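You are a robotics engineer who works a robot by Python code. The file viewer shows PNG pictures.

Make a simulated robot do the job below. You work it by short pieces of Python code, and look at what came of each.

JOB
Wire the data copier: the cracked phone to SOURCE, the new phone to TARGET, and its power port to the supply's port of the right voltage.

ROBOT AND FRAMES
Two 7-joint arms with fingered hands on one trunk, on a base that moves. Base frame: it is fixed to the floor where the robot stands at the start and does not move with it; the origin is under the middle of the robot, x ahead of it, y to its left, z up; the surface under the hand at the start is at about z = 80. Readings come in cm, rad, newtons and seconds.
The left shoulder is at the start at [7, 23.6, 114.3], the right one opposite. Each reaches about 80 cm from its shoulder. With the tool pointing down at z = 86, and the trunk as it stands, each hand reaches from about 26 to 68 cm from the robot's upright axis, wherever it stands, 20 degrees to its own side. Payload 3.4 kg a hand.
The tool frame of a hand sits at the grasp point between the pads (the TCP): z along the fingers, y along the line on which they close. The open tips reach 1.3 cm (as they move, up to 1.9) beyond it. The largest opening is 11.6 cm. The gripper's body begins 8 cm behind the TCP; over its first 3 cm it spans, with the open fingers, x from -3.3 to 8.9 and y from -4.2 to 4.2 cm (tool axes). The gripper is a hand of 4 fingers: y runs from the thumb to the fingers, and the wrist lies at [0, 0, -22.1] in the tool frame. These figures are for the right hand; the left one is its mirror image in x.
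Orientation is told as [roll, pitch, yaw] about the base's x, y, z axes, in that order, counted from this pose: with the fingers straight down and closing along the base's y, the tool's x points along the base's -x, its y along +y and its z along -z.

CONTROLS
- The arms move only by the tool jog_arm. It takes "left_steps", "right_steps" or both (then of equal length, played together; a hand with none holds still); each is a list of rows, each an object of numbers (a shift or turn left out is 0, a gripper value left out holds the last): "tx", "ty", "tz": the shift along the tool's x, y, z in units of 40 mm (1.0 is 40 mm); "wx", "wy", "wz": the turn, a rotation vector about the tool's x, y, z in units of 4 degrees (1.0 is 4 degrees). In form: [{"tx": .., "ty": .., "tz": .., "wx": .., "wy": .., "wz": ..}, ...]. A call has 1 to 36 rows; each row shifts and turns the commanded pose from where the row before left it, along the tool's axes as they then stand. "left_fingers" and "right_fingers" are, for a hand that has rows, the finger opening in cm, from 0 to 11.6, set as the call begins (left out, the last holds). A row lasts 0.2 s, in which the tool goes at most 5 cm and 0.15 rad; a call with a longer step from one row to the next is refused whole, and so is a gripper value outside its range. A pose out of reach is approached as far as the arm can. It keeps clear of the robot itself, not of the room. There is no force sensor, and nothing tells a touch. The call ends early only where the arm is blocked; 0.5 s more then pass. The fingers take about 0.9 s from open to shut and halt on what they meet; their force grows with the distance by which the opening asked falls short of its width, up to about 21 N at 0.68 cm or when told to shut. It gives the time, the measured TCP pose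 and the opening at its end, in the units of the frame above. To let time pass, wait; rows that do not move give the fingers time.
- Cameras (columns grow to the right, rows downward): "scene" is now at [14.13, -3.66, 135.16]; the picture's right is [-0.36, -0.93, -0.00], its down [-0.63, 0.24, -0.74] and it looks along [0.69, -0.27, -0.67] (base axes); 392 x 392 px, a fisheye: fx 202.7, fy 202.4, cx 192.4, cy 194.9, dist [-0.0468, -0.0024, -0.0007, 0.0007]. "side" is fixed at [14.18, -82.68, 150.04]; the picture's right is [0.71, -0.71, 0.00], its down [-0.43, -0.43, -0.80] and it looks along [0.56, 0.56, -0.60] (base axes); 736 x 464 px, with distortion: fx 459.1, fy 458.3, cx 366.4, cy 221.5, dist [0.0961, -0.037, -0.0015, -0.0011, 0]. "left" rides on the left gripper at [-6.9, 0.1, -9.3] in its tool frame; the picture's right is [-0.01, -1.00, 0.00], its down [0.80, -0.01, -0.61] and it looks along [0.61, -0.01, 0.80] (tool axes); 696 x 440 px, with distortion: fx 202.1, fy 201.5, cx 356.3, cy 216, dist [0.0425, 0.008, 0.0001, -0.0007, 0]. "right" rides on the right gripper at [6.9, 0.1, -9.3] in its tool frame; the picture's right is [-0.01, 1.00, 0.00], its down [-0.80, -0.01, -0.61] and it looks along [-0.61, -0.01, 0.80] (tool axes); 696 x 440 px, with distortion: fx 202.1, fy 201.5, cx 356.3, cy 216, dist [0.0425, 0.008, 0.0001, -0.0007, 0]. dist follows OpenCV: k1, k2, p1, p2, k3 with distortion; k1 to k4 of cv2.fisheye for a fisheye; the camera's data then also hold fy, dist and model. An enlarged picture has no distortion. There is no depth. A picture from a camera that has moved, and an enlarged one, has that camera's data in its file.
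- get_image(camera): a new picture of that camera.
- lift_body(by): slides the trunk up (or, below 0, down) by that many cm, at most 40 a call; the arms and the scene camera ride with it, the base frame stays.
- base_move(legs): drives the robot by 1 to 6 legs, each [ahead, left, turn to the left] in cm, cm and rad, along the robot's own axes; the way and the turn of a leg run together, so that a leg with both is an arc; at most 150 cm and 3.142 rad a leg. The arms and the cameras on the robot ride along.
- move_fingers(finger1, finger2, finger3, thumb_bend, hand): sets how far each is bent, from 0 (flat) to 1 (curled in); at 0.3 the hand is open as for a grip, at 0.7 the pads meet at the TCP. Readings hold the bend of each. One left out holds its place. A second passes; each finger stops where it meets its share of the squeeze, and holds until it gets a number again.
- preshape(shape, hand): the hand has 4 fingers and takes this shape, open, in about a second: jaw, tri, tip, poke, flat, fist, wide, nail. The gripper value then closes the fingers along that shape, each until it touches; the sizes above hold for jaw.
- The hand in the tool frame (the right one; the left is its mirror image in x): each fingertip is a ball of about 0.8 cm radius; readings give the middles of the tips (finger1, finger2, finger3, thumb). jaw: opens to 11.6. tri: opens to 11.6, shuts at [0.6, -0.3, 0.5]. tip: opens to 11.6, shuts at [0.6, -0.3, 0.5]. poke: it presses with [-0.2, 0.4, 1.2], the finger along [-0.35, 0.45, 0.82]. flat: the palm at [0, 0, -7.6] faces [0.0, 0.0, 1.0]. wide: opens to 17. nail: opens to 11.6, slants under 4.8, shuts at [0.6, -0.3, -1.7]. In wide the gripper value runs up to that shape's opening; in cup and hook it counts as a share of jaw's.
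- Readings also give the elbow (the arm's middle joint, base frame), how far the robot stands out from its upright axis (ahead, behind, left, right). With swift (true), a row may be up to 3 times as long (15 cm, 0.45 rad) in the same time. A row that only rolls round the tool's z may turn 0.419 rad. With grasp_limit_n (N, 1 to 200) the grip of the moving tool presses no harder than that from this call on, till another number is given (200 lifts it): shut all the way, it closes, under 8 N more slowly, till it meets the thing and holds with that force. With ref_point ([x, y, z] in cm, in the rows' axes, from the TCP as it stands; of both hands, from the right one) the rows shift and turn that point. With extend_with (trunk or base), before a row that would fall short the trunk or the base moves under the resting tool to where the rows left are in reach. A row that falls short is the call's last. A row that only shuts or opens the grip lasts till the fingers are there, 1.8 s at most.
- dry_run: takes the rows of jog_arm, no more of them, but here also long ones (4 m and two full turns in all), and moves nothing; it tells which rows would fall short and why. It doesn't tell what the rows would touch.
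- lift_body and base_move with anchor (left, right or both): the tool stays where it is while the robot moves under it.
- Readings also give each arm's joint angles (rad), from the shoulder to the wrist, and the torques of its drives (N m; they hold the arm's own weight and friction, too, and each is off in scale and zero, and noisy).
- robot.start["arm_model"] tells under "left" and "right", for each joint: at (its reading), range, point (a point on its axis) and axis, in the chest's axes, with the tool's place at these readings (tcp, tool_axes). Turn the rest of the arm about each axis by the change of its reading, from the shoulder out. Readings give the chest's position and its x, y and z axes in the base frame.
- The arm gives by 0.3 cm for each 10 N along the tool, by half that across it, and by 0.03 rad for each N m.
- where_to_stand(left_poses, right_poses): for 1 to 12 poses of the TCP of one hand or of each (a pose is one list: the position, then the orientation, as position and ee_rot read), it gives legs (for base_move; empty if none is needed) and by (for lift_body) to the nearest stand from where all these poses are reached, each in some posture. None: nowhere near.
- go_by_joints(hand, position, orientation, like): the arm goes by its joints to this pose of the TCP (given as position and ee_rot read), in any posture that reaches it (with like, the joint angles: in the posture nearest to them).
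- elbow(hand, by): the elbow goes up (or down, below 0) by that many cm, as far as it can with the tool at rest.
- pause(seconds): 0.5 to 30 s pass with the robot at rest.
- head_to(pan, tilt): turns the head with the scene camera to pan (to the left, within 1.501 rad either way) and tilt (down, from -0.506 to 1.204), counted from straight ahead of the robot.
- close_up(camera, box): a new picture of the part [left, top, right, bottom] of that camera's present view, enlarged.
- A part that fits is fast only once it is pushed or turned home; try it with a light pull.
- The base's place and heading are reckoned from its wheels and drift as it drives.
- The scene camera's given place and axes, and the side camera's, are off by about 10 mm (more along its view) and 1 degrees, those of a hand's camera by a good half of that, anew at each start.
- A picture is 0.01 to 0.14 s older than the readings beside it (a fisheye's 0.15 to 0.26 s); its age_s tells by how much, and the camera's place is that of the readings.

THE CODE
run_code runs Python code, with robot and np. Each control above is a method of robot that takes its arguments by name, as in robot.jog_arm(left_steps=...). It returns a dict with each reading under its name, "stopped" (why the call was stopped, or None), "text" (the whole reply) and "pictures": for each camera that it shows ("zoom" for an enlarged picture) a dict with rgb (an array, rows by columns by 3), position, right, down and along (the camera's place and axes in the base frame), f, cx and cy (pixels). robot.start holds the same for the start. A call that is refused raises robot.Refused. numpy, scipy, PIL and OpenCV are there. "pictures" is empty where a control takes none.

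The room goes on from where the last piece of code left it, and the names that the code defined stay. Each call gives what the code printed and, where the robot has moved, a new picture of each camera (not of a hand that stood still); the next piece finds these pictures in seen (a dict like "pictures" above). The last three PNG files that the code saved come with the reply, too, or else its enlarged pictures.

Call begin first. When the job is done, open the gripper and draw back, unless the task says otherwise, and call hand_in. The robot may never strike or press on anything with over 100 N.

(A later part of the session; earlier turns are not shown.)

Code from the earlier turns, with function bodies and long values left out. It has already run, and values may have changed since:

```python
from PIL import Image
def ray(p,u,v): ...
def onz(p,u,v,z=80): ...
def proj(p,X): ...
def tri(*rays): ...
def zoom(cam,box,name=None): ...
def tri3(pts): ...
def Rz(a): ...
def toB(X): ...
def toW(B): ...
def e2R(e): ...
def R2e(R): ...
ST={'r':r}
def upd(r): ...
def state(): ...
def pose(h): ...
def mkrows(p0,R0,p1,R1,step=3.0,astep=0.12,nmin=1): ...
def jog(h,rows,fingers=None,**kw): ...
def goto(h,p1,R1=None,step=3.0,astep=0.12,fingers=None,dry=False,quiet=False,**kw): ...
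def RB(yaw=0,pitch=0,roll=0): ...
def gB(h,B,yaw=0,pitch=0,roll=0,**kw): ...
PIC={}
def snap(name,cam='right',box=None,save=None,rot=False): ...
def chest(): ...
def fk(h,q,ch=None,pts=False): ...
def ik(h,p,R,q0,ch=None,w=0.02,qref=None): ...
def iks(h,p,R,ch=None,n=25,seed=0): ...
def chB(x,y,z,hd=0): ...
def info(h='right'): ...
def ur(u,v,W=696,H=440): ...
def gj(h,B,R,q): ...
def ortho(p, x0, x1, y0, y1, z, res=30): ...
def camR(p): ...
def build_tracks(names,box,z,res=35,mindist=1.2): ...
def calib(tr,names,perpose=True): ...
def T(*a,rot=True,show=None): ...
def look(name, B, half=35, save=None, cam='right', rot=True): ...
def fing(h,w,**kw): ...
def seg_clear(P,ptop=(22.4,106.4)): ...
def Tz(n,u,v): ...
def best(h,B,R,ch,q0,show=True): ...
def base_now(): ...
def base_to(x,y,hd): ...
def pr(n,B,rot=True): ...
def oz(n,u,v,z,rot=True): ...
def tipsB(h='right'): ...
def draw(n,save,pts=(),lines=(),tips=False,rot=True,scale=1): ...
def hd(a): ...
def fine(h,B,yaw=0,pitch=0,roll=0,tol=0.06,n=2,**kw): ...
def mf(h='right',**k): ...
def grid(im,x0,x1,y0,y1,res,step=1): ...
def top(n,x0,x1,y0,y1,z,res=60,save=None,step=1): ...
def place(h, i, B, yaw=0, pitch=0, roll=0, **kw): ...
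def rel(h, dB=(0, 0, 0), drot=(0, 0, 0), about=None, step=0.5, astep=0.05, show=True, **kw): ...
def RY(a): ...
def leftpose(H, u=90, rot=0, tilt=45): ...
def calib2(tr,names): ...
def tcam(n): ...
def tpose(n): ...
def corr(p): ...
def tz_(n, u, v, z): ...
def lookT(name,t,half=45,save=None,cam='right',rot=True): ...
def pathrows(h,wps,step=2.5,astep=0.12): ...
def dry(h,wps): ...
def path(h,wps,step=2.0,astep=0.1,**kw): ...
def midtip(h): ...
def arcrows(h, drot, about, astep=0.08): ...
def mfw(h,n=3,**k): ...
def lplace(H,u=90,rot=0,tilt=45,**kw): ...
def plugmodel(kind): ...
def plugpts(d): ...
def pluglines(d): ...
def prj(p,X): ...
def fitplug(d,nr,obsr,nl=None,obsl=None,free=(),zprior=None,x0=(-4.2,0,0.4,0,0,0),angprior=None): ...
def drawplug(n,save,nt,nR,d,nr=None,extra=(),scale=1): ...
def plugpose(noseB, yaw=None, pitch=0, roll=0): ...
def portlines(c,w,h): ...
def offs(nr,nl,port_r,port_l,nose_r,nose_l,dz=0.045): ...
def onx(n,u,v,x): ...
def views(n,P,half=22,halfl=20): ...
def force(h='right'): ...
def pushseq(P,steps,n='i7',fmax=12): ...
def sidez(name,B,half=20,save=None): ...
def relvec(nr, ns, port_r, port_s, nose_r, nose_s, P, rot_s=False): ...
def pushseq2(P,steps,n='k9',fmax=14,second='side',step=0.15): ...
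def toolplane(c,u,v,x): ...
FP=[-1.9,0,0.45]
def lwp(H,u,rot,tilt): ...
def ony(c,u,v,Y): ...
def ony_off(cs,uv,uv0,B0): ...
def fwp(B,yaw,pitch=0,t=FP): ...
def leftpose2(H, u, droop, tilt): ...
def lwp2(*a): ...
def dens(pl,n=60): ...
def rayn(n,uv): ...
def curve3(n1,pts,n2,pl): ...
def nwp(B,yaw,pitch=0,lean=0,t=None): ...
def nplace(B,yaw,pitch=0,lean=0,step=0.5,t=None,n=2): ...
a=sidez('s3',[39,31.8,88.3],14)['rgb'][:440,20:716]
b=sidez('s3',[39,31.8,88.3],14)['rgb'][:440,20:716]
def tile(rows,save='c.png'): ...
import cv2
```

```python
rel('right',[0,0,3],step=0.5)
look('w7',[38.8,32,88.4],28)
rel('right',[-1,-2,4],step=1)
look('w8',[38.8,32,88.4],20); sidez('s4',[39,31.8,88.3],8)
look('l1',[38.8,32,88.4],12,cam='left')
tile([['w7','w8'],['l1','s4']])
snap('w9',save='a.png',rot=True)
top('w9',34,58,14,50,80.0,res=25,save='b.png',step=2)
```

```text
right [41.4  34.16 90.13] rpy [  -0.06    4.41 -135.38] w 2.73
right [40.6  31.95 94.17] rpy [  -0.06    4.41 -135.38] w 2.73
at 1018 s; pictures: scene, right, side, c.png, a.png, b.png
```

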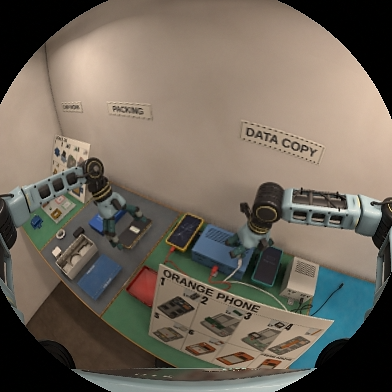

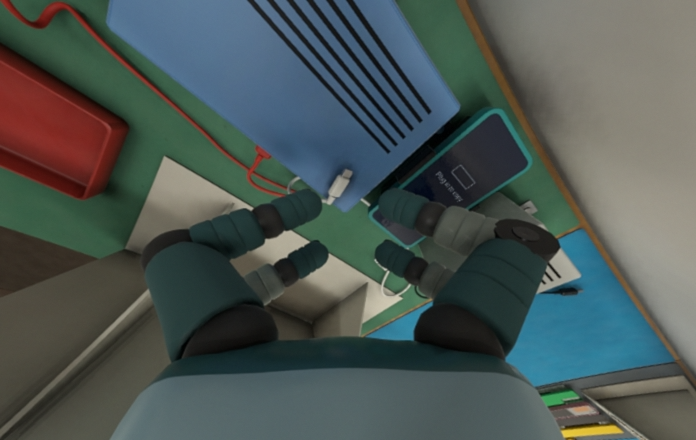

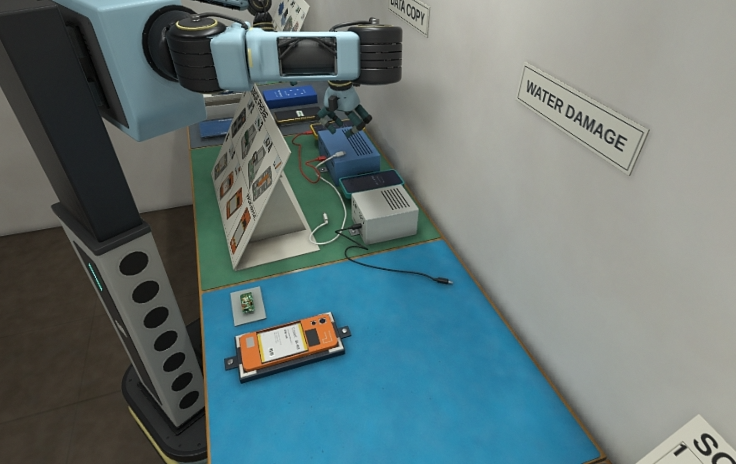

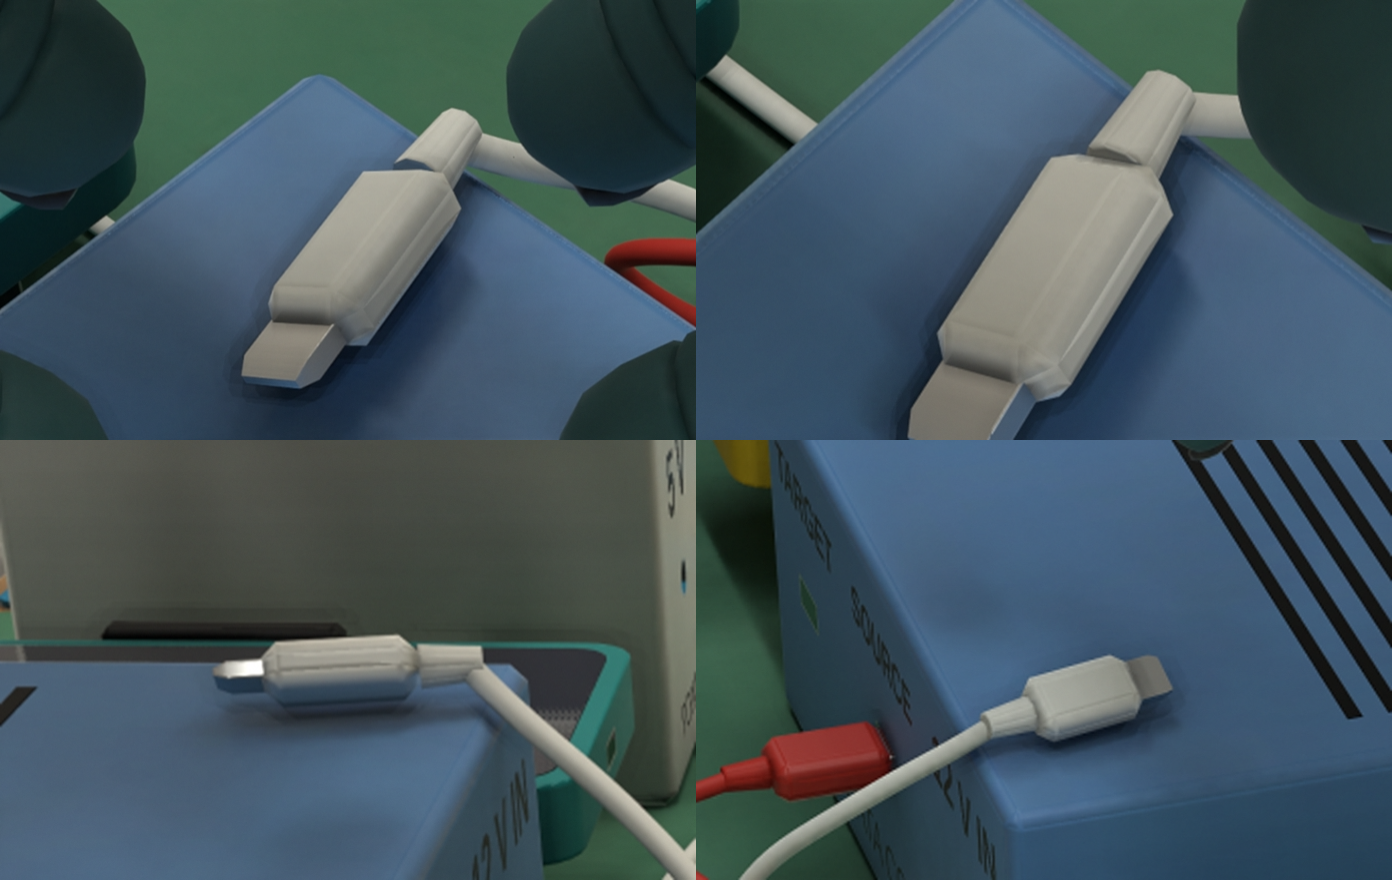

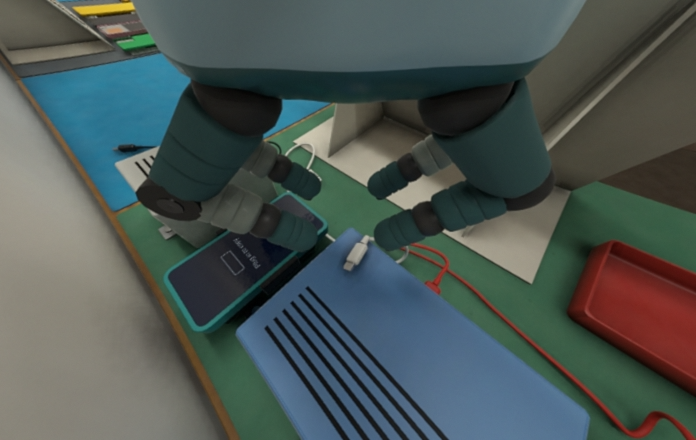

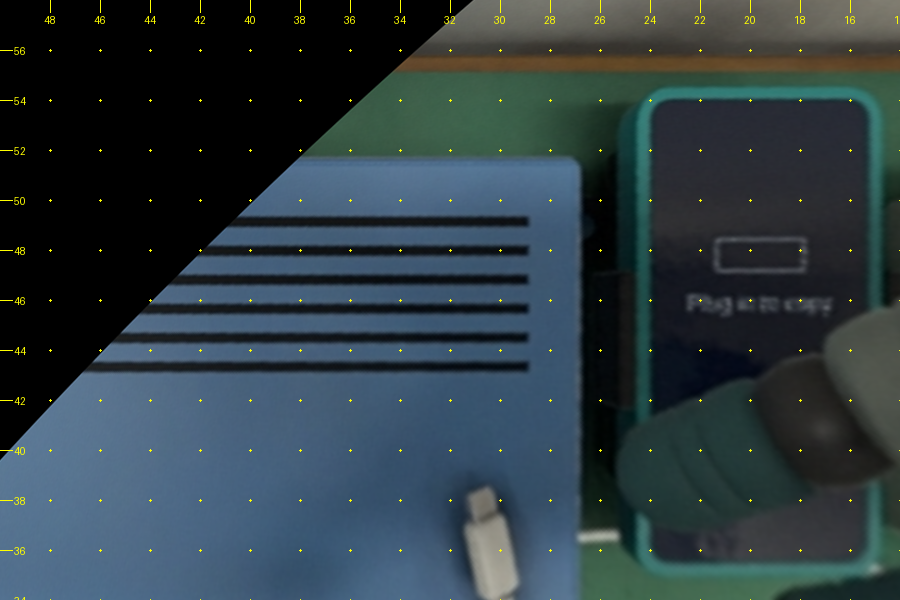

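```python
nose=T(('w7',271,384),('l1',216,238),show='nose'); rl=T(('w7',460,124),('l1',482,219),show='relief end')
a=T(('w7',241,379),('w8',907,441),show='x') if False else None
d=nose-rl; print('heading',np.degrees(np.arctan2(d[1],d[0])),np.linalg.norm(d))
top('w7',36,43,28,35,88.4,res=90,save='b.png')
path('right',[nwp([38,24,99],-135,0),nwp([38,12,99],-100,0)],step=2)
upd(robot.preshape(shape='tip',hand='right')); fing('right',2.0)
wps=[fwp([40,10,97],-45),fwp([40,10,97],10),fwp([38,10,96],60)]
dry('right',wps); path('right',wps,step=2,astep=0.12)
sidez('s4',[39,31.8,88.3],8,save='c.png')
```

```text
nose [40.59 32.72 88.29] [0.09 0.09]
relief end [36.93 31.9  88.34] [0.07 0.07]
heading 12.593171496352129 3.7473967790063742
right [38.07 14.08 97.5 ] rpy [  -0.23   -0.17 -100.2 ] | []
q [1.646, 1.466, -1.836, 2.299, 1.45, -1.426, 1.518] elbow [ 28.31 -14.16 124.69] chest [ -6.59  23.9  125.  ] clear [19.5 20.2]
tip w 1.93 bend [0.65, 0.65, 0.65, 0.64] tips [[1.94, 1.52, 0.42], [-1.89, 1.54, 0.42], [-1.86, -1.44, 0.34], [1.86, -1.58, 0.36]]
every row is in reach
right [37.22  8.3  96.23] rpy [-0.11 -0.11 60.23] | []
q [1.473, 1.71, -1.691, 2.375, 1.419, -1.41, -1.449] elbow [ 22.81 -18.27 123.79] chest [ -6.65  23.8  124.02] clear [17.7 20.3]
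at 1030 s; pictures: scene, right, side, b.png, c.png
```

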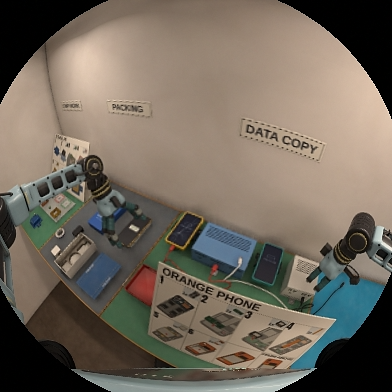

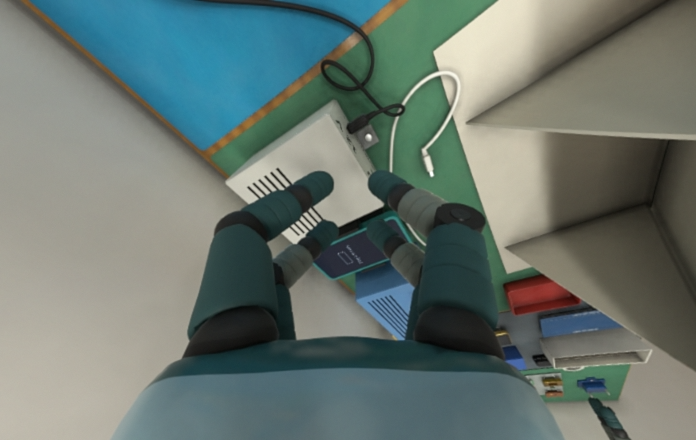

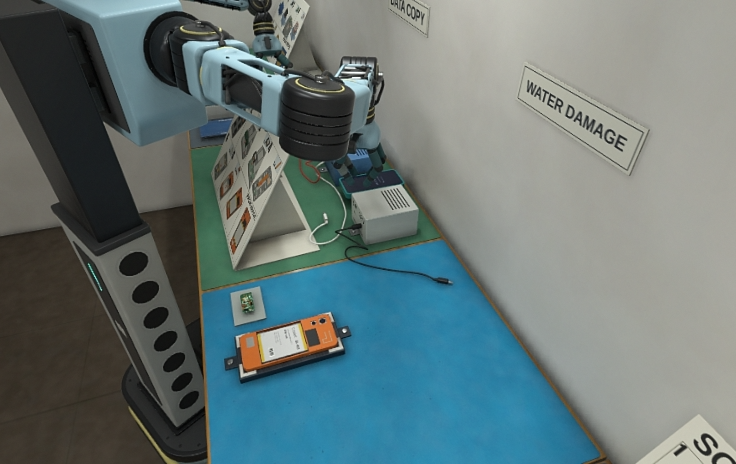

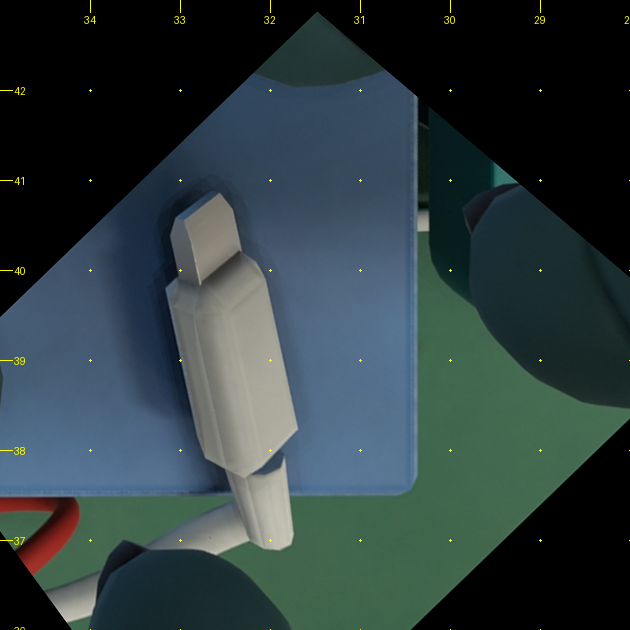

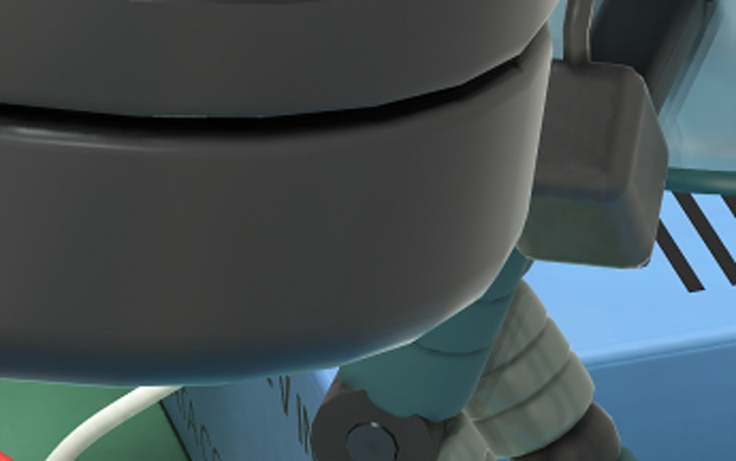

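```python
path('right',[fwp([34,15,92.5],72)],step=2)
upd(robot.preshape(shape='tip',hand='left')); fing('left',2.2,grasp_limit_n=5)
u=12.6; H=nose-1.15*hd(u); print(H)
wps=[lwp([35,56,99],70,0,18),lwp([39,42,98],35,0,16),lwp([H[0],H[1],94],u,0,16)]
dry('left',wps+[lwp([H[0],H[1],88.8],u,0,16)])
q=ST['r']['left_joint angles']
for w in wps+[lwp([H[0],H[1],88.8],u,0,16)]:
    q,e=ik('left',toW(w[0]),w[1],q); P=fk('left',q,pts=True)[2]; print(np.round(q,2),round(e,2),seg_clear(P),toB(P[3]),toB(P[5]))
```

```text
right [33.48 13.22 93.22] rpy [-0.11  0.46 72.09] | []
q [1.382, 1.527, -1.74, 2.445, 1.283, -1.356, -1.379] elbow [ 26.77 -15.88 122.77] chest [ -6.62  23.85 124.02] clear [14.3 19.3]
tip w 2.37 bend [0.62, 0.62, 0.62, 0.62] tips [[-1.87, 1.92, 0.36], [1.87, 1.9, 0.4], [1.98, -1.87, 0.52], [-1.86, -1.84, 0.4]]
[39.47 32.46 88.29]
left hand would fall short: row 9, 10, 11, 12, 13 (row 9: joint 2 at its end (1 is at the shoulder); short by 2.4 cm and 0.087 rad; no clear posture reaches the last pose from here; it does with the base 7.1 cm ahead and -7.1 to the left; it does with the tool turned by [-0.122, -0.506, 0.0] rad about the base axes; with extend_with the robot looks for a place from which the rows are in reach)
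[ 1.63  0.35 -1.83  1.05 -1.09  1.46 -0.22] 0.0 [23.  28.1] [  8.01  66.7  124.75] [ 38.    64.26 119.9 ]
[ 1.52 -0.37 -1.85  0.3  -1.14  1.65 -0.8 ] 0.0 [15.1 16.5] [ 15.32  48.72 122.07] [ 45.6   46.62 119.19]
[ 1.38 -0.38 -1.57  0.61 -1.55  1.6  -0.85] 3.98 [12.2 14.1] [ 15.02  48.11 119.44] [ 42.84  36.17 115.89]
[ 1.27 -0.38 -1.57  0.58 -1.65  1.53 -0.88] 4.62 [ 9.  12.1] [ 14.45  47.8  116.84] [ 42.12  36.37 111.07]
at 1035 s; pictures: scene, right, left, side
```

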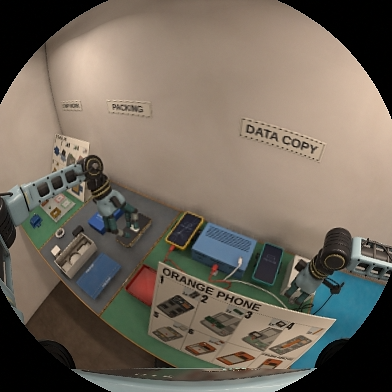

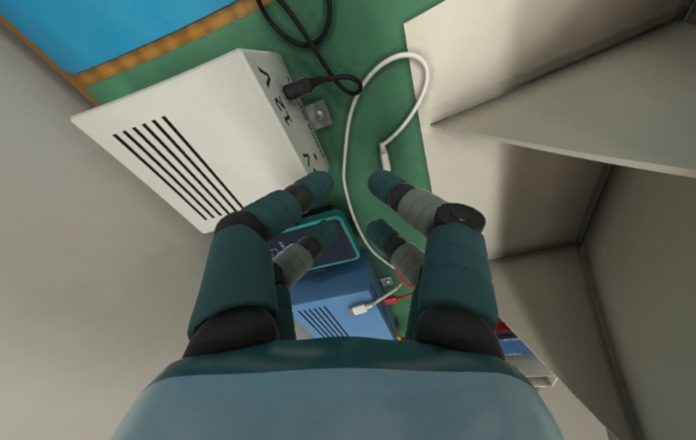

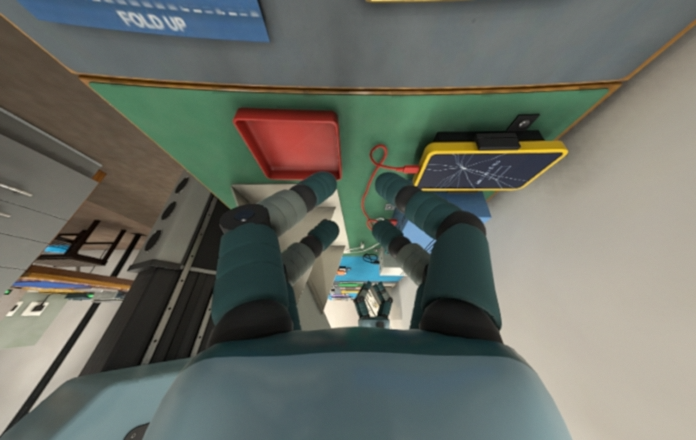

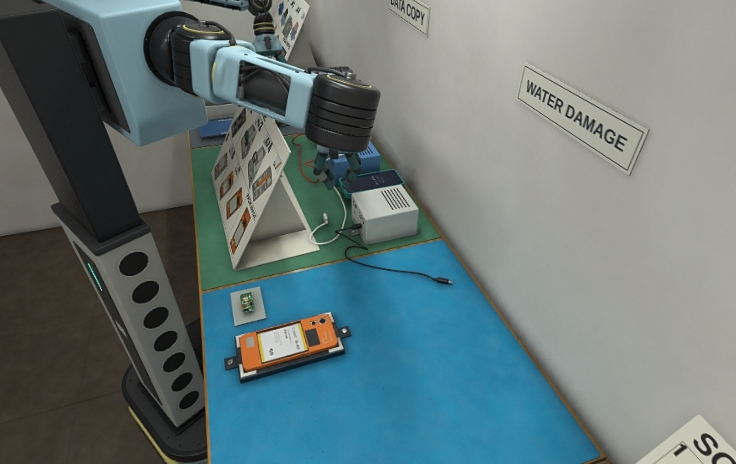

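```python
G=nose-2.2*hd(u); print(G)
path('right',[fwp([36,24,94],45),fwp([G[0],G[1],92.5],u)],step=1.5)
fing('right',2.0,grasp_limit_n=3)
place('right',FP,[G[0],G[1],90.0],u,0,step=0.5)
lookT('w5',[-1.9,0,1.5],40); sidez('s4',[38.4,31.8,88.6],10); look('l1',[38.4,32,88.6],14,cam='left')
tile([['w5','s4'],['l1','l1']])
print(tipsB('right'))
```

```text
[38.44 32.24 88.29]
right [36.43 31.9  92.96] rpy [ 0.06 -0.11 12.62] | []
q [1.428, 0.771, -1.679, 1.962, 1.389, -1.415, -0.082] elbow [ 37.31   1.47 120.48] chest [ -6.52  24.01 123.74] clear [17.4 15.8]
tip w 2.02 bend [0.63, 0.64, 0.64, 0.63] tips [[1.83, 1.72, 0.49], [-1.94, 1.63, 0.36], [-1.95, -1.78, 0.4], [1.95, -1.8, 0.44]]
right at [36.52 31.79 90.28] err [-0.07 -0.03 -0.17] ang [ 0.03 -0.11  0.13] None
[[34.35 33.07 89.79]
 [38.05 33.81 89.92]
 [38.81 30.49 89.88]
 [35.01 29.61 89.84]]
at 1042 s; pictures: scene, right, side, c.png
```

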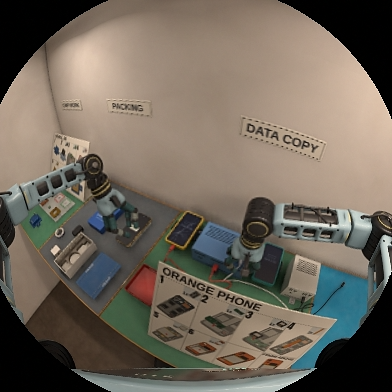

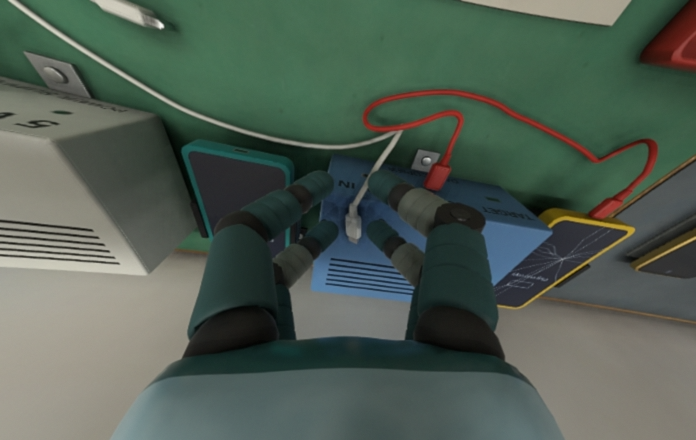

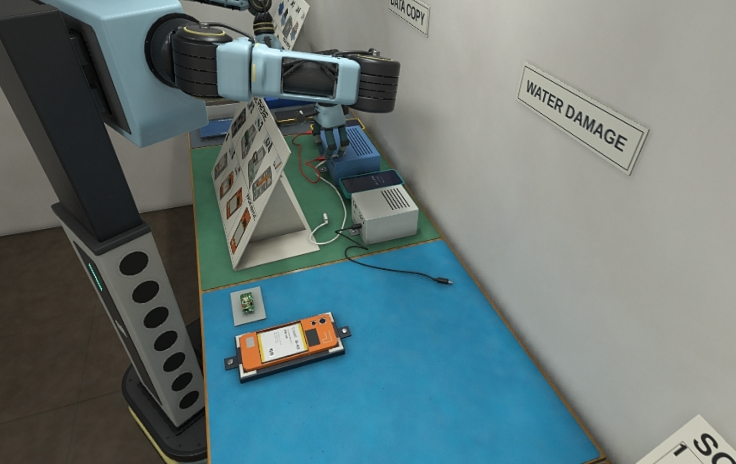

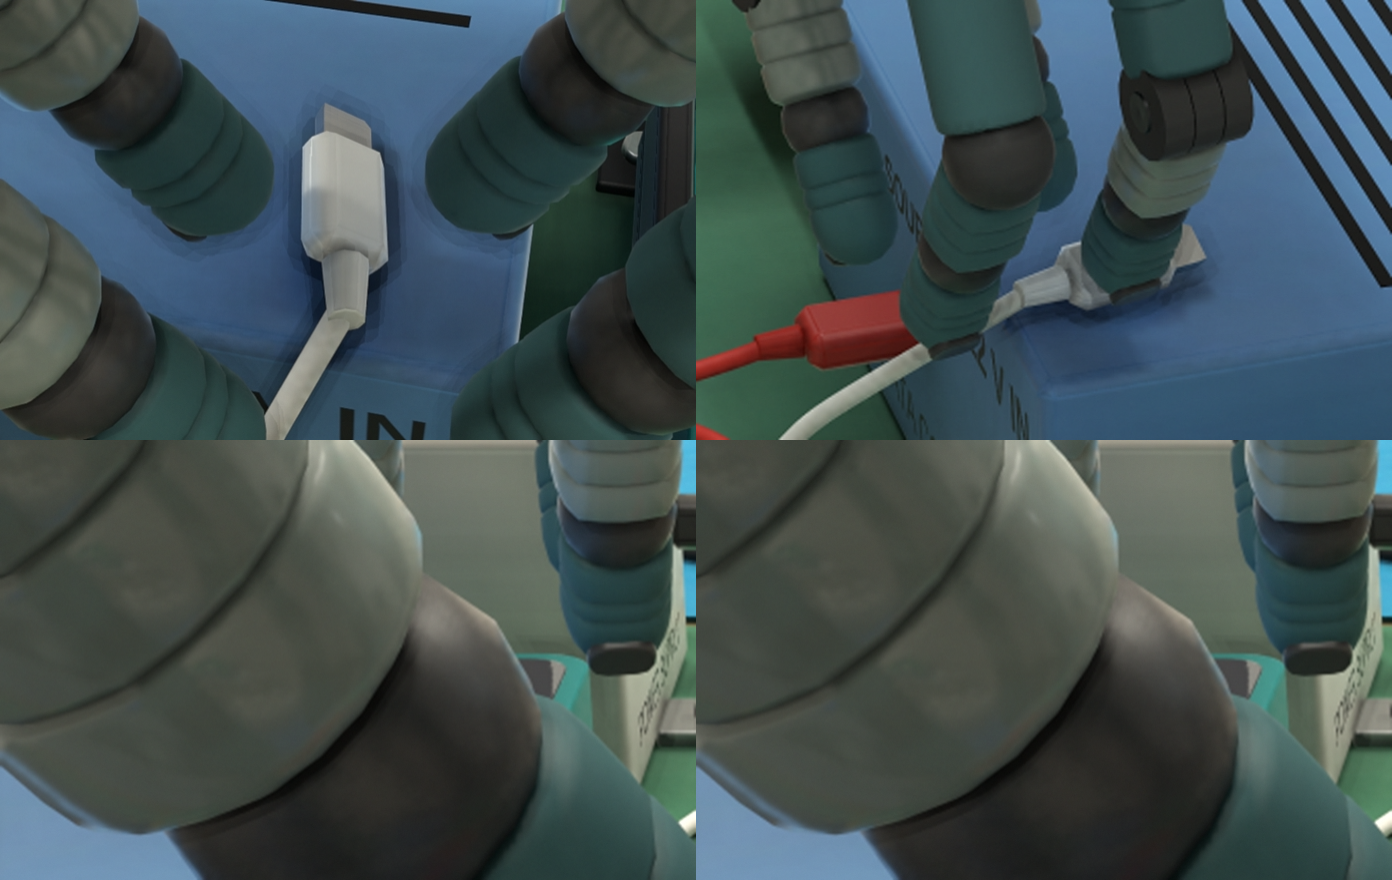

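```python
fing('left',11)
T(('w5',325,103),('w7',301,382),show='nose hi');T(('w5',371,124),('w7',241,378),show='nose lo')
place('right',FP,[G[0],G[1],88.95],u,0,step=0.25,n=1)
lookT('w5',[-1.9,0,0.8],35); sidez('s4',[38.4,31.8,88.6],10); look('l1',[38.4,32,88.6],14,cam='left')
tile([['w5','s4'],['l1','l1']])
print(tipsB('right'),ST['r']['right_fingertips'])
```

```text
tip w 10.9 bend [0.33, 0.32, 0.33, 0.33] tips [[-1.99, 6.25, 0.49], [1.92, 6.34, 0.51], [1.83, -6.22, 0.5], [-1.9, -6.34, 0.41]]
nose hi [40.62 33.05 88.6 ] [0.04 0.04]
nose lo [40.77 32.39 88.14] [0.06 0.06]
right at [36.49 31.74 89.4 ] err [-0.1  -0.08  0.  ] ang [ 0.03 -0.11  0.02] None
[[34.32 33.02 88.91]
 [38.02 33.76 89.04]
 [38.78 30.43 89.  ]
 [34.98 29.56 88.96]] [[1.83, 1.72, 0.49], [-1.94, 1.63, 0.36], [-1.95, -1.78, 0.4], [1.95, -1.8, 0.44]]
at 1044 s; pictures: scene, right, left, side, c.png
```

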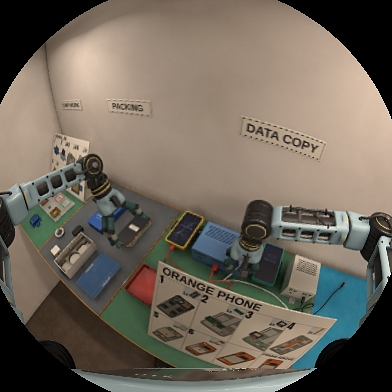

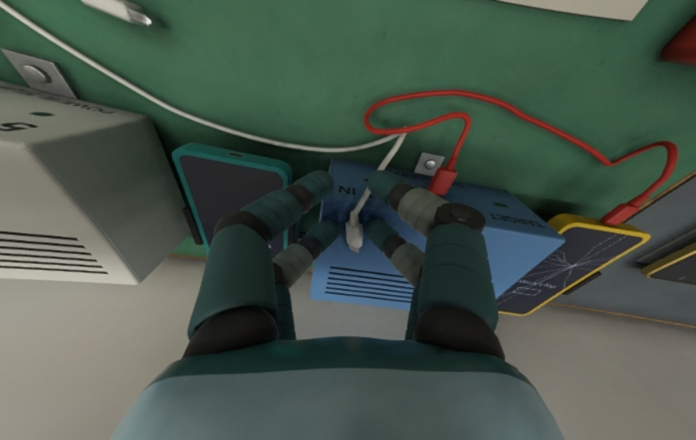

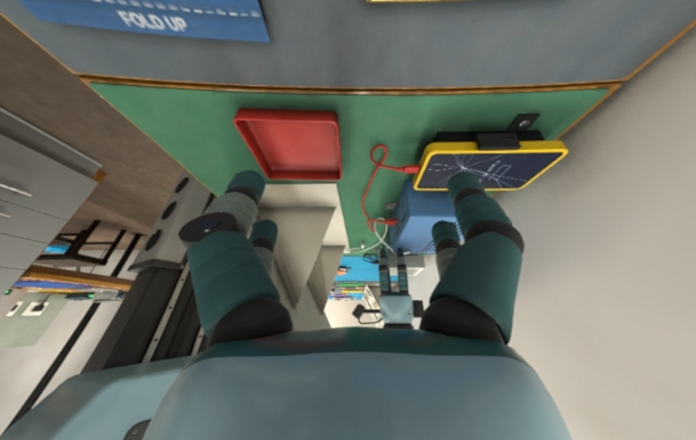

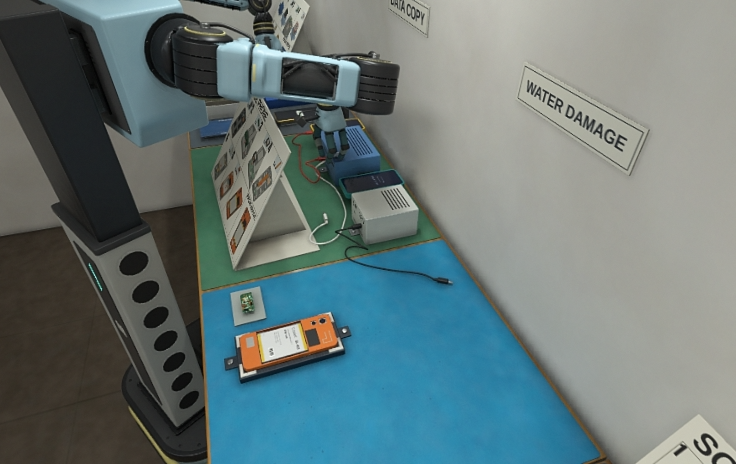

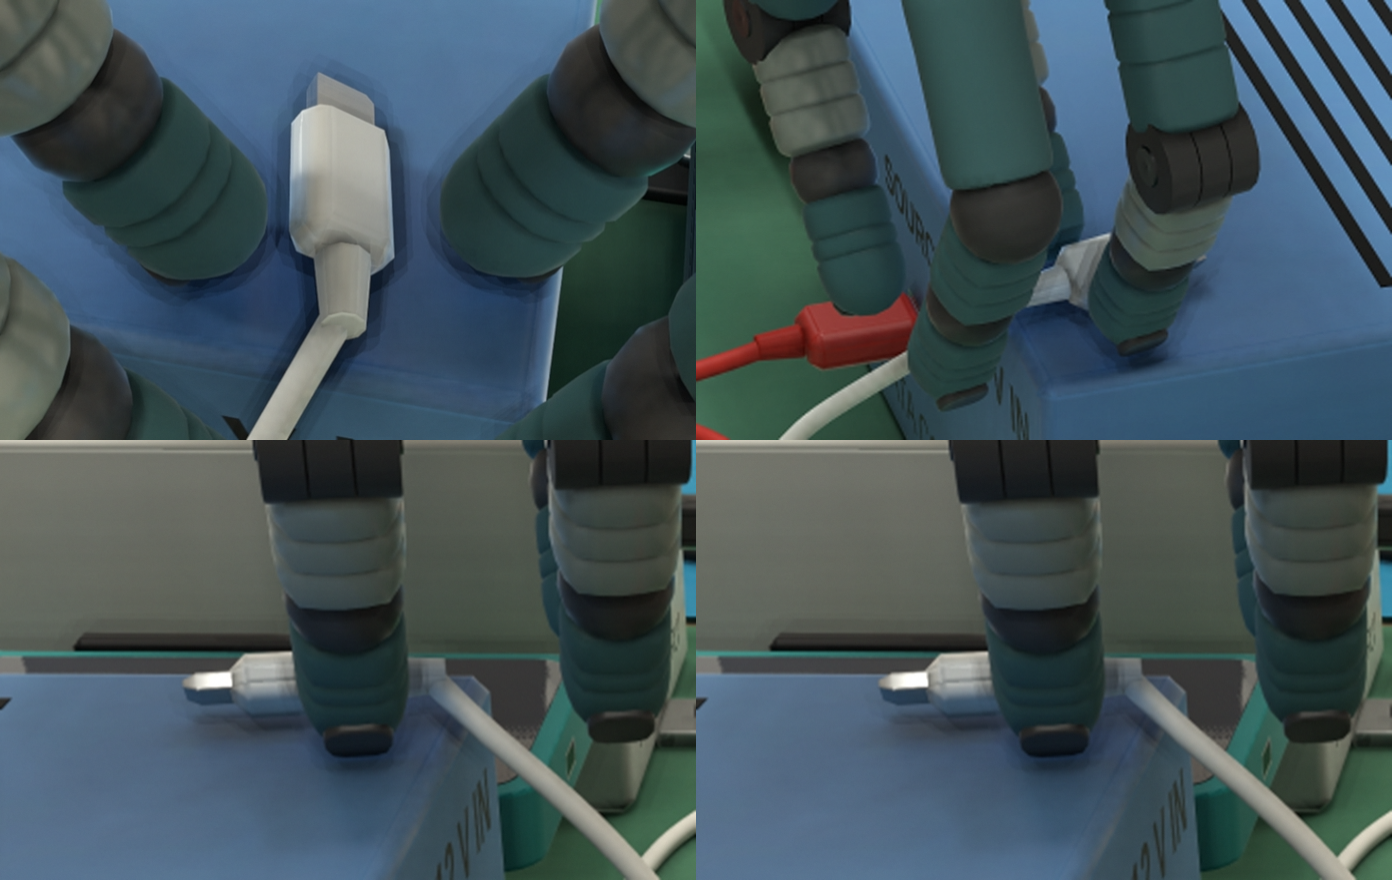

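```python
rel('right',0.22*hd(u)+0.14*hd(u+90)+[0,0,-0.08],step=0.15)
fing('right',0,grasp_limit_n=3)
lookT('w5',[-1.9,0,0.8],35); sidez('s4',[38.4,31.8,88.6],10); look('l1',[38.4,32,88.6],14,cam='left')
tile([['w5','l1']])
print(tipsB('right'),ST['r']['right_fingertips'])
```

```text
right [36.73 31.96 89.36] rpy [ 0.   -0.11 12.73] w 2.02
tip w 0.28 bend [0.71, 0.67, 0.67, 0.71] tips [[1.94, 0.49, 0.4], [-1.82, 1.29, 0.48], [-1.87, -1.27, 0.46], [1.82, -0.71, 0.32]]
[[34.71 32.02 88.95]
 [38.2  33.63 88.87]
 [38.81 31.14 88.89]
 [35.09 30.88 89.03]] [[1.94, 0.49, 0.4], [-1.82, 1.29, 0.48], [-1.87, -1.27, 0.46], [1.82, -0.71, 0.32]]
at 1047 s; pictures: scene, right, side, c.png
```

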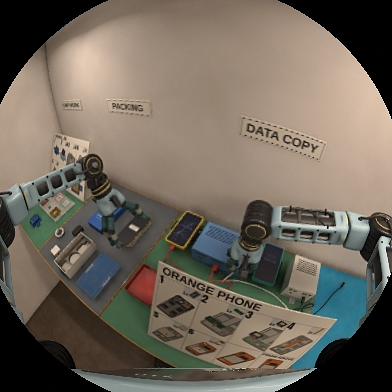

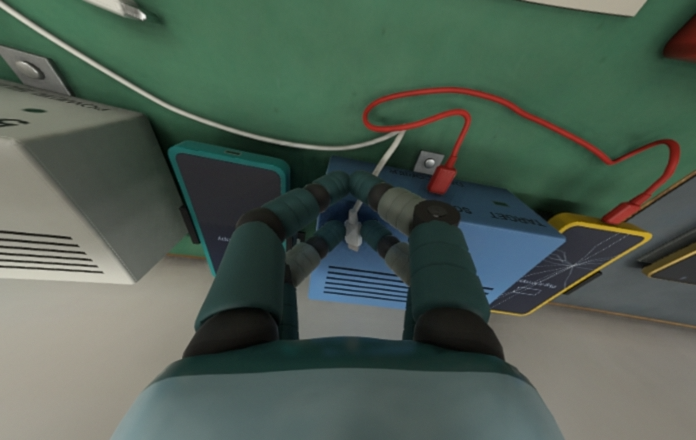

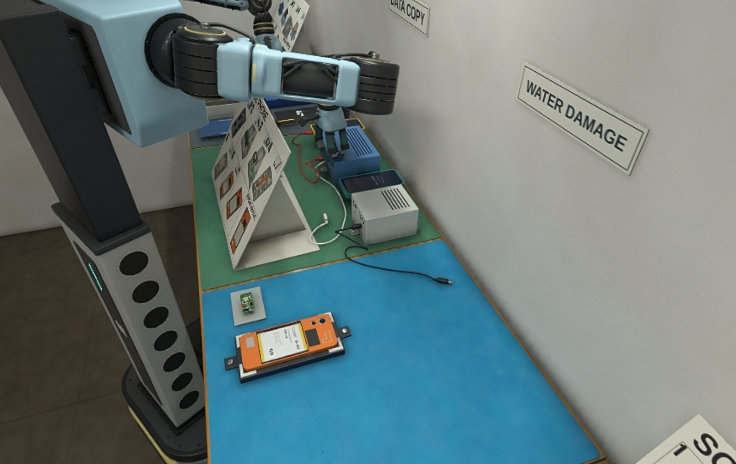

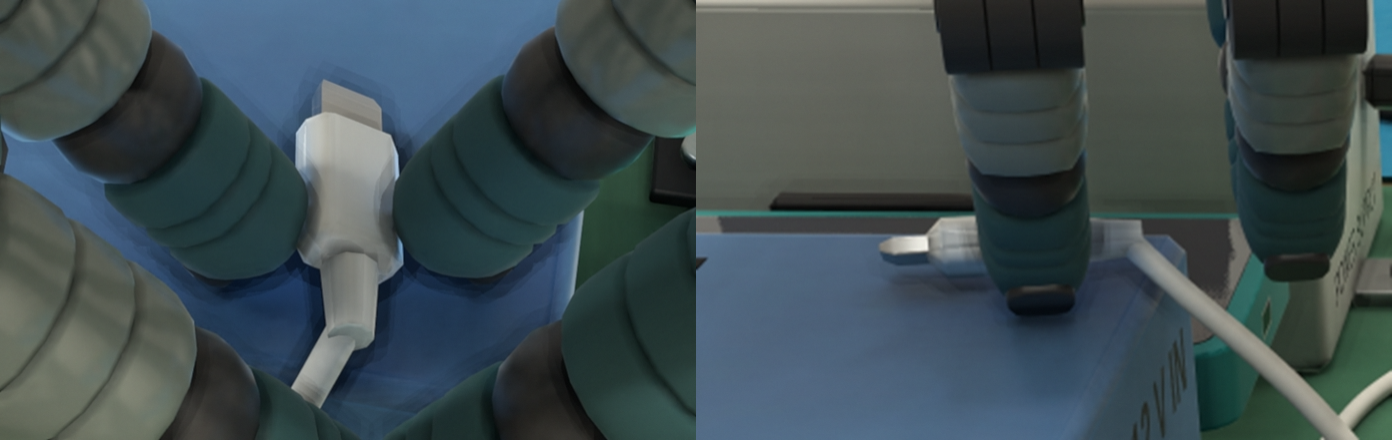

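```python
z0=pose('right')[0][2]-0.45
path('right',[fwp([38.2,31.5,z0],30),fwp([37.7,30.7,z0],45)],step=0.2,astep=0.04)
lookT('w5',[-1.9,0,0.8],35); sidez('s4',[37.4,30.3,88.4],10); look('l1',[37.4,30.3,88.4],14,cam='left')
tile([['w5','l1'],['s4','s4']])
print(tipsB('right'),ST['r']['right_fingertips'])
```

```text
right [36.29 29.52 89.5 ] rpy [-0.06  0.   44.36] | []
q [1.374, 0.84, -1.74, 1.986, 1.314, -1.333, -0.658] elbow [ 37.05  -0.19 119.42] chest [ -6.57  24.02 123.75] clear [15.8 15.3]
[[34.56 28.52 89.1 ]
 [36.86 31.66 89.15]
 [38.18 30.21 89.1 ]
 [35.49 27.74 89.18]] [[1.94, 0.49, 0.4], [-1.9, 1.13, 0.35], [-1.83, -0.83, 0.4], [1.82, -0.71, 0.32]]
at 1050 s; pictures: scene, right, side, c.png
```

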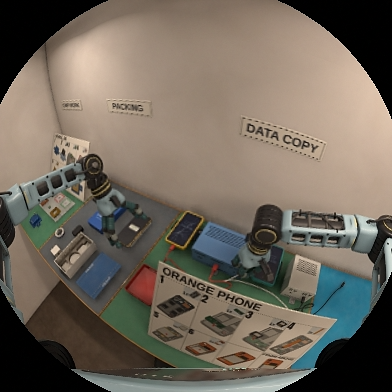

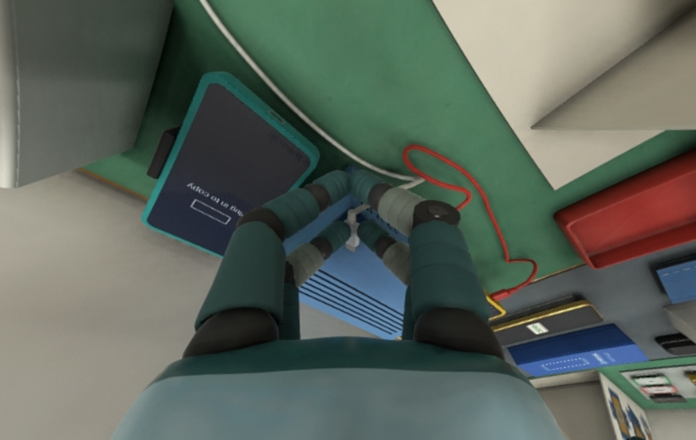

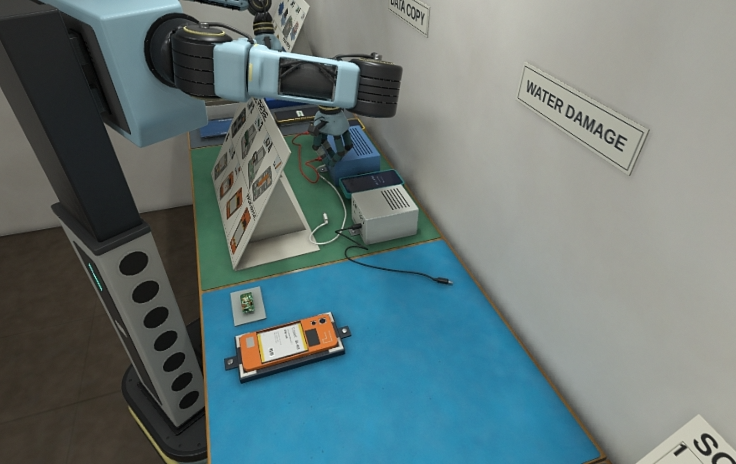

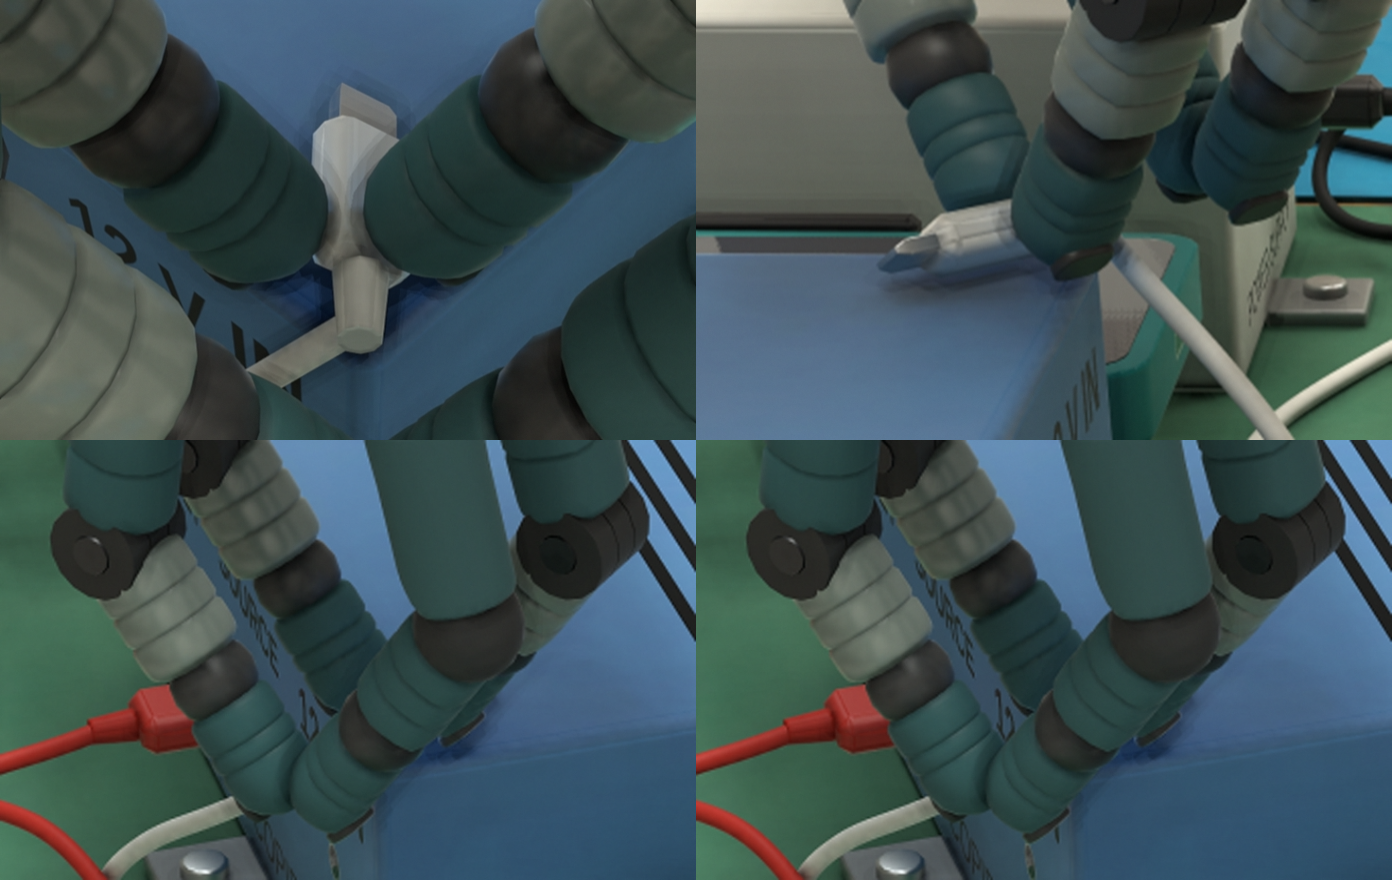

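```python
rel('right',[0,0,-0.3],step=0.1); print(tipsB('right')[1:3],ST['r']['right_fingertips'])
lookT('w5',[-1.9,0,0.8],35); look('l1',[37.4,30.3,88.4],14,cam='left')
rel('right',0.25*hd(-45)-0.3*hd(45)+[0,0,-0.15],step=0.1); print(tipsB('right')[1:3],ST['r']['right_fingertips'])
lookT('w6',[-1.9,0,0.8],35); look('l2',[37.4,30.3,88.4],14,cam='left')
tile([['w5','l1'],['w6','l2']])
```

```text
right [36.3  29.36 89.24] rpy [-0.06 -0.11 44.36] w 0.21
[[36.87 31.5  88.89]
 [38.17 30.16 89.  ]] [[1.94, 0.49, 0.4], [-1.9, 1.13, 0.35], [-1.9, -0.74, 0.24], [1.82, -0.71, 0.32]]
right [36.25 29.13 89.2 ] rpy [-0.23 -0.17 45.11] w 0.23
[[36.78 31.39 88.83]
 [38.09 30.   88.93]] [[1.94, 0.49, 0.4], [-1.97, 1.22, 0.37], [-1.91, -0.69, 0.28], [1.82, -0.71, 0.32]]
at 1052 s; pictures: scene, side, c.png
```

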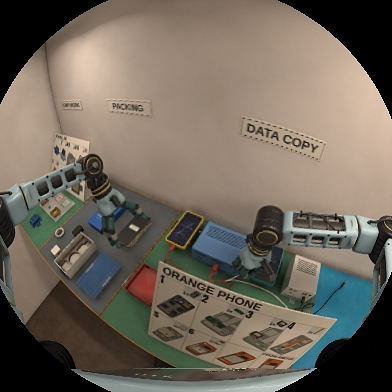

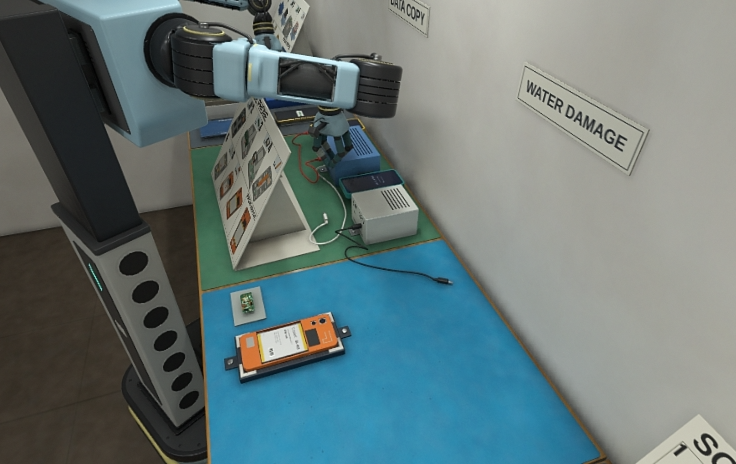

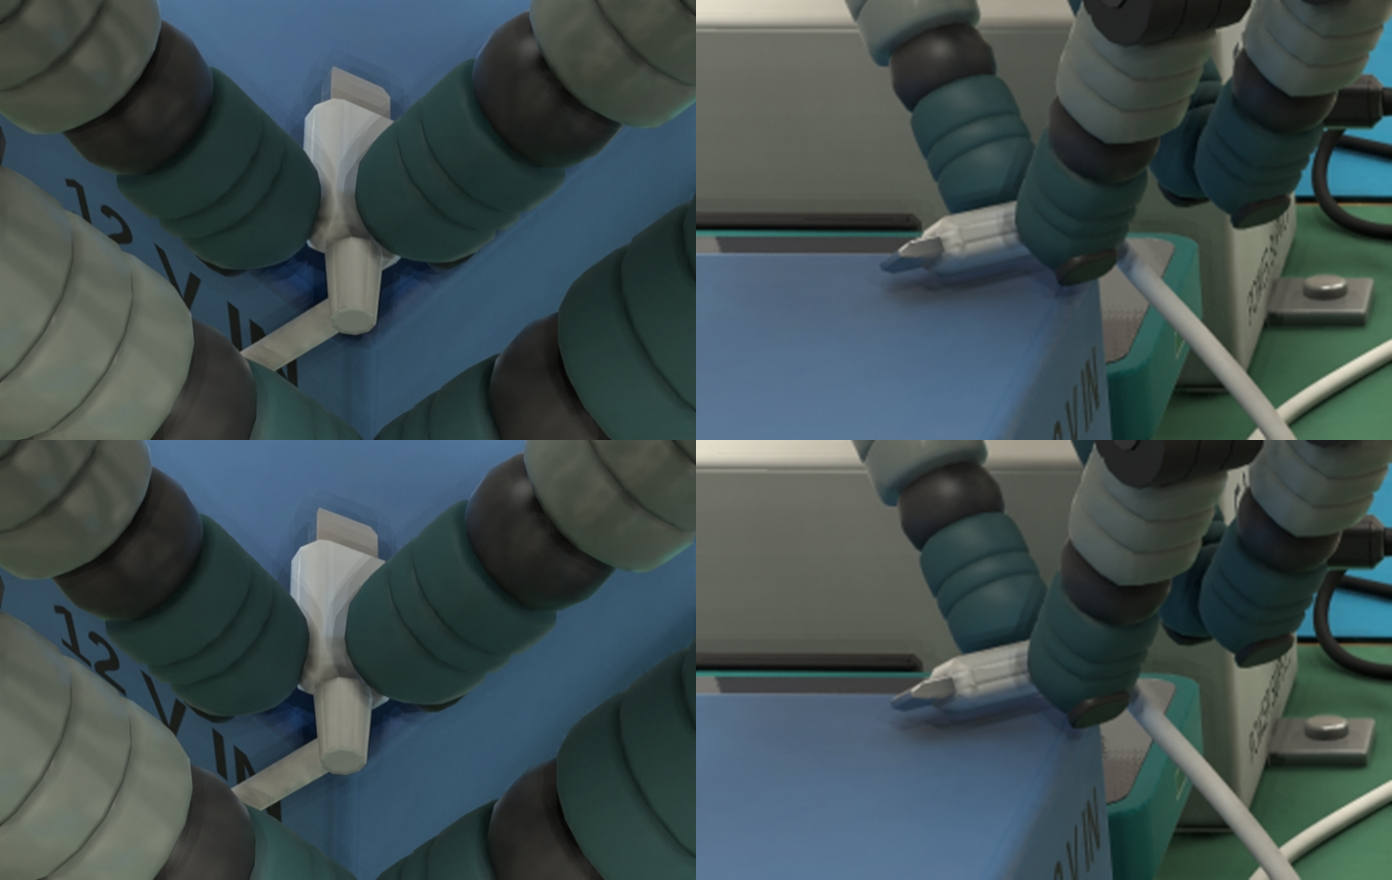

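```python
q0=[1.5,0.2,-1.8,1.0,-1.1,1.4,-0.3]
for Hh in ([39.5,40],[39.5,43],[39.5,45.5],[41,45.5],[38.5,45.5]):
    for uu in (45,65,85):
        p,R=leftpose([*Hh,88.8],uu,0,16); q,e=ik('left',p,R,q0); P=fk('left',q,pts=True)[2]
        print(Hh,uu,np.round(q,2),round(e,2),seg_clear(P))
print(toB(P[1]))
```

```text
[39.5, 40] 45 [ 1.3  -0.38 -1.57  0.27 -1.52  1.5  -0.64] 0.87 [ 9.1 12.3]
[39.5, 40] 65 [ 1.4  -0.19 -1.87  0.61 -1.17  1.33 -0.2 ] 0.0 [10.1 14.2]
[39.5, 40] 85 [ 1.45 -0.02 -1.89  0.93 -1.19  1.16  0.27] 0.0 [11.1 17.6]
[39.5, 43] 45 [ 1.29 -0.37 -1.44  0.2  -1.64  1.53 -0.73] 0.8 [ 9.2 12.4]
[39.5, 43] 65 [ 1.4  -0.14 -1.86  0.61 -1.17  1.34 -0.25] 0.0 [10.6 14.8]
[39.5, 43] 85 [ 1.45  0.03 -1.89  0.93 -1.19  1.17  0.21] 0.0 [12.  18.6]
[39.5, 45.5] 45 [ 1.31 -0.33 -1.51  0.2  -1.56  1.53 -0.77] 0.86 [ 9.3 12.4]
[39.5, 45.5] 65 [ 1.4  -0.11 -1.86  0.58 -1.16  1.36 -0.31] 0.0 [11.2 15.2]
[39.5, 45.5] 85 [ 1.45  0.07 -1.88  0.91 -1.18  1.19  0.15] 0.0 [12.9 19.3]
[41, 45.5] 45 [ 1.3  -0.33 -1.44  0.2  -1.64  1.52 -0.77] 2.03 [ 9.5 12.5]
[41, 45.5] 65 [ 1.32 -0.3  -1.66  0.2  -1.36  1.45 -0.47] 0.32 [ 9.3 12.4]
[41, 45.5] 85 [ 1.42 -0.01 -1.87  0.75 -1.16  1.23  0.08] 0.0 [12.3 17.3]
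[38.5, 45.5] 45 [ 1.34 -0.33 -1.82  0.2  -1.24  1.51 -0.77] 0.07 [ 9.2 12.3]
[38.5, 45.5] 65 [ 1.42 -0.03 -1.86  0.73 -1.17  1.33 -0.24] 0.0 [11.9 16.8]
[38.5, 45.5] 85 [ 1.46  0.12 -1.89  1.   -1.19  1.17  0.19] 0.0 [13.  20.5]
[-12.18  48.2  123.65]
at 1052 s; pictures: none, as the robot has not moved
```

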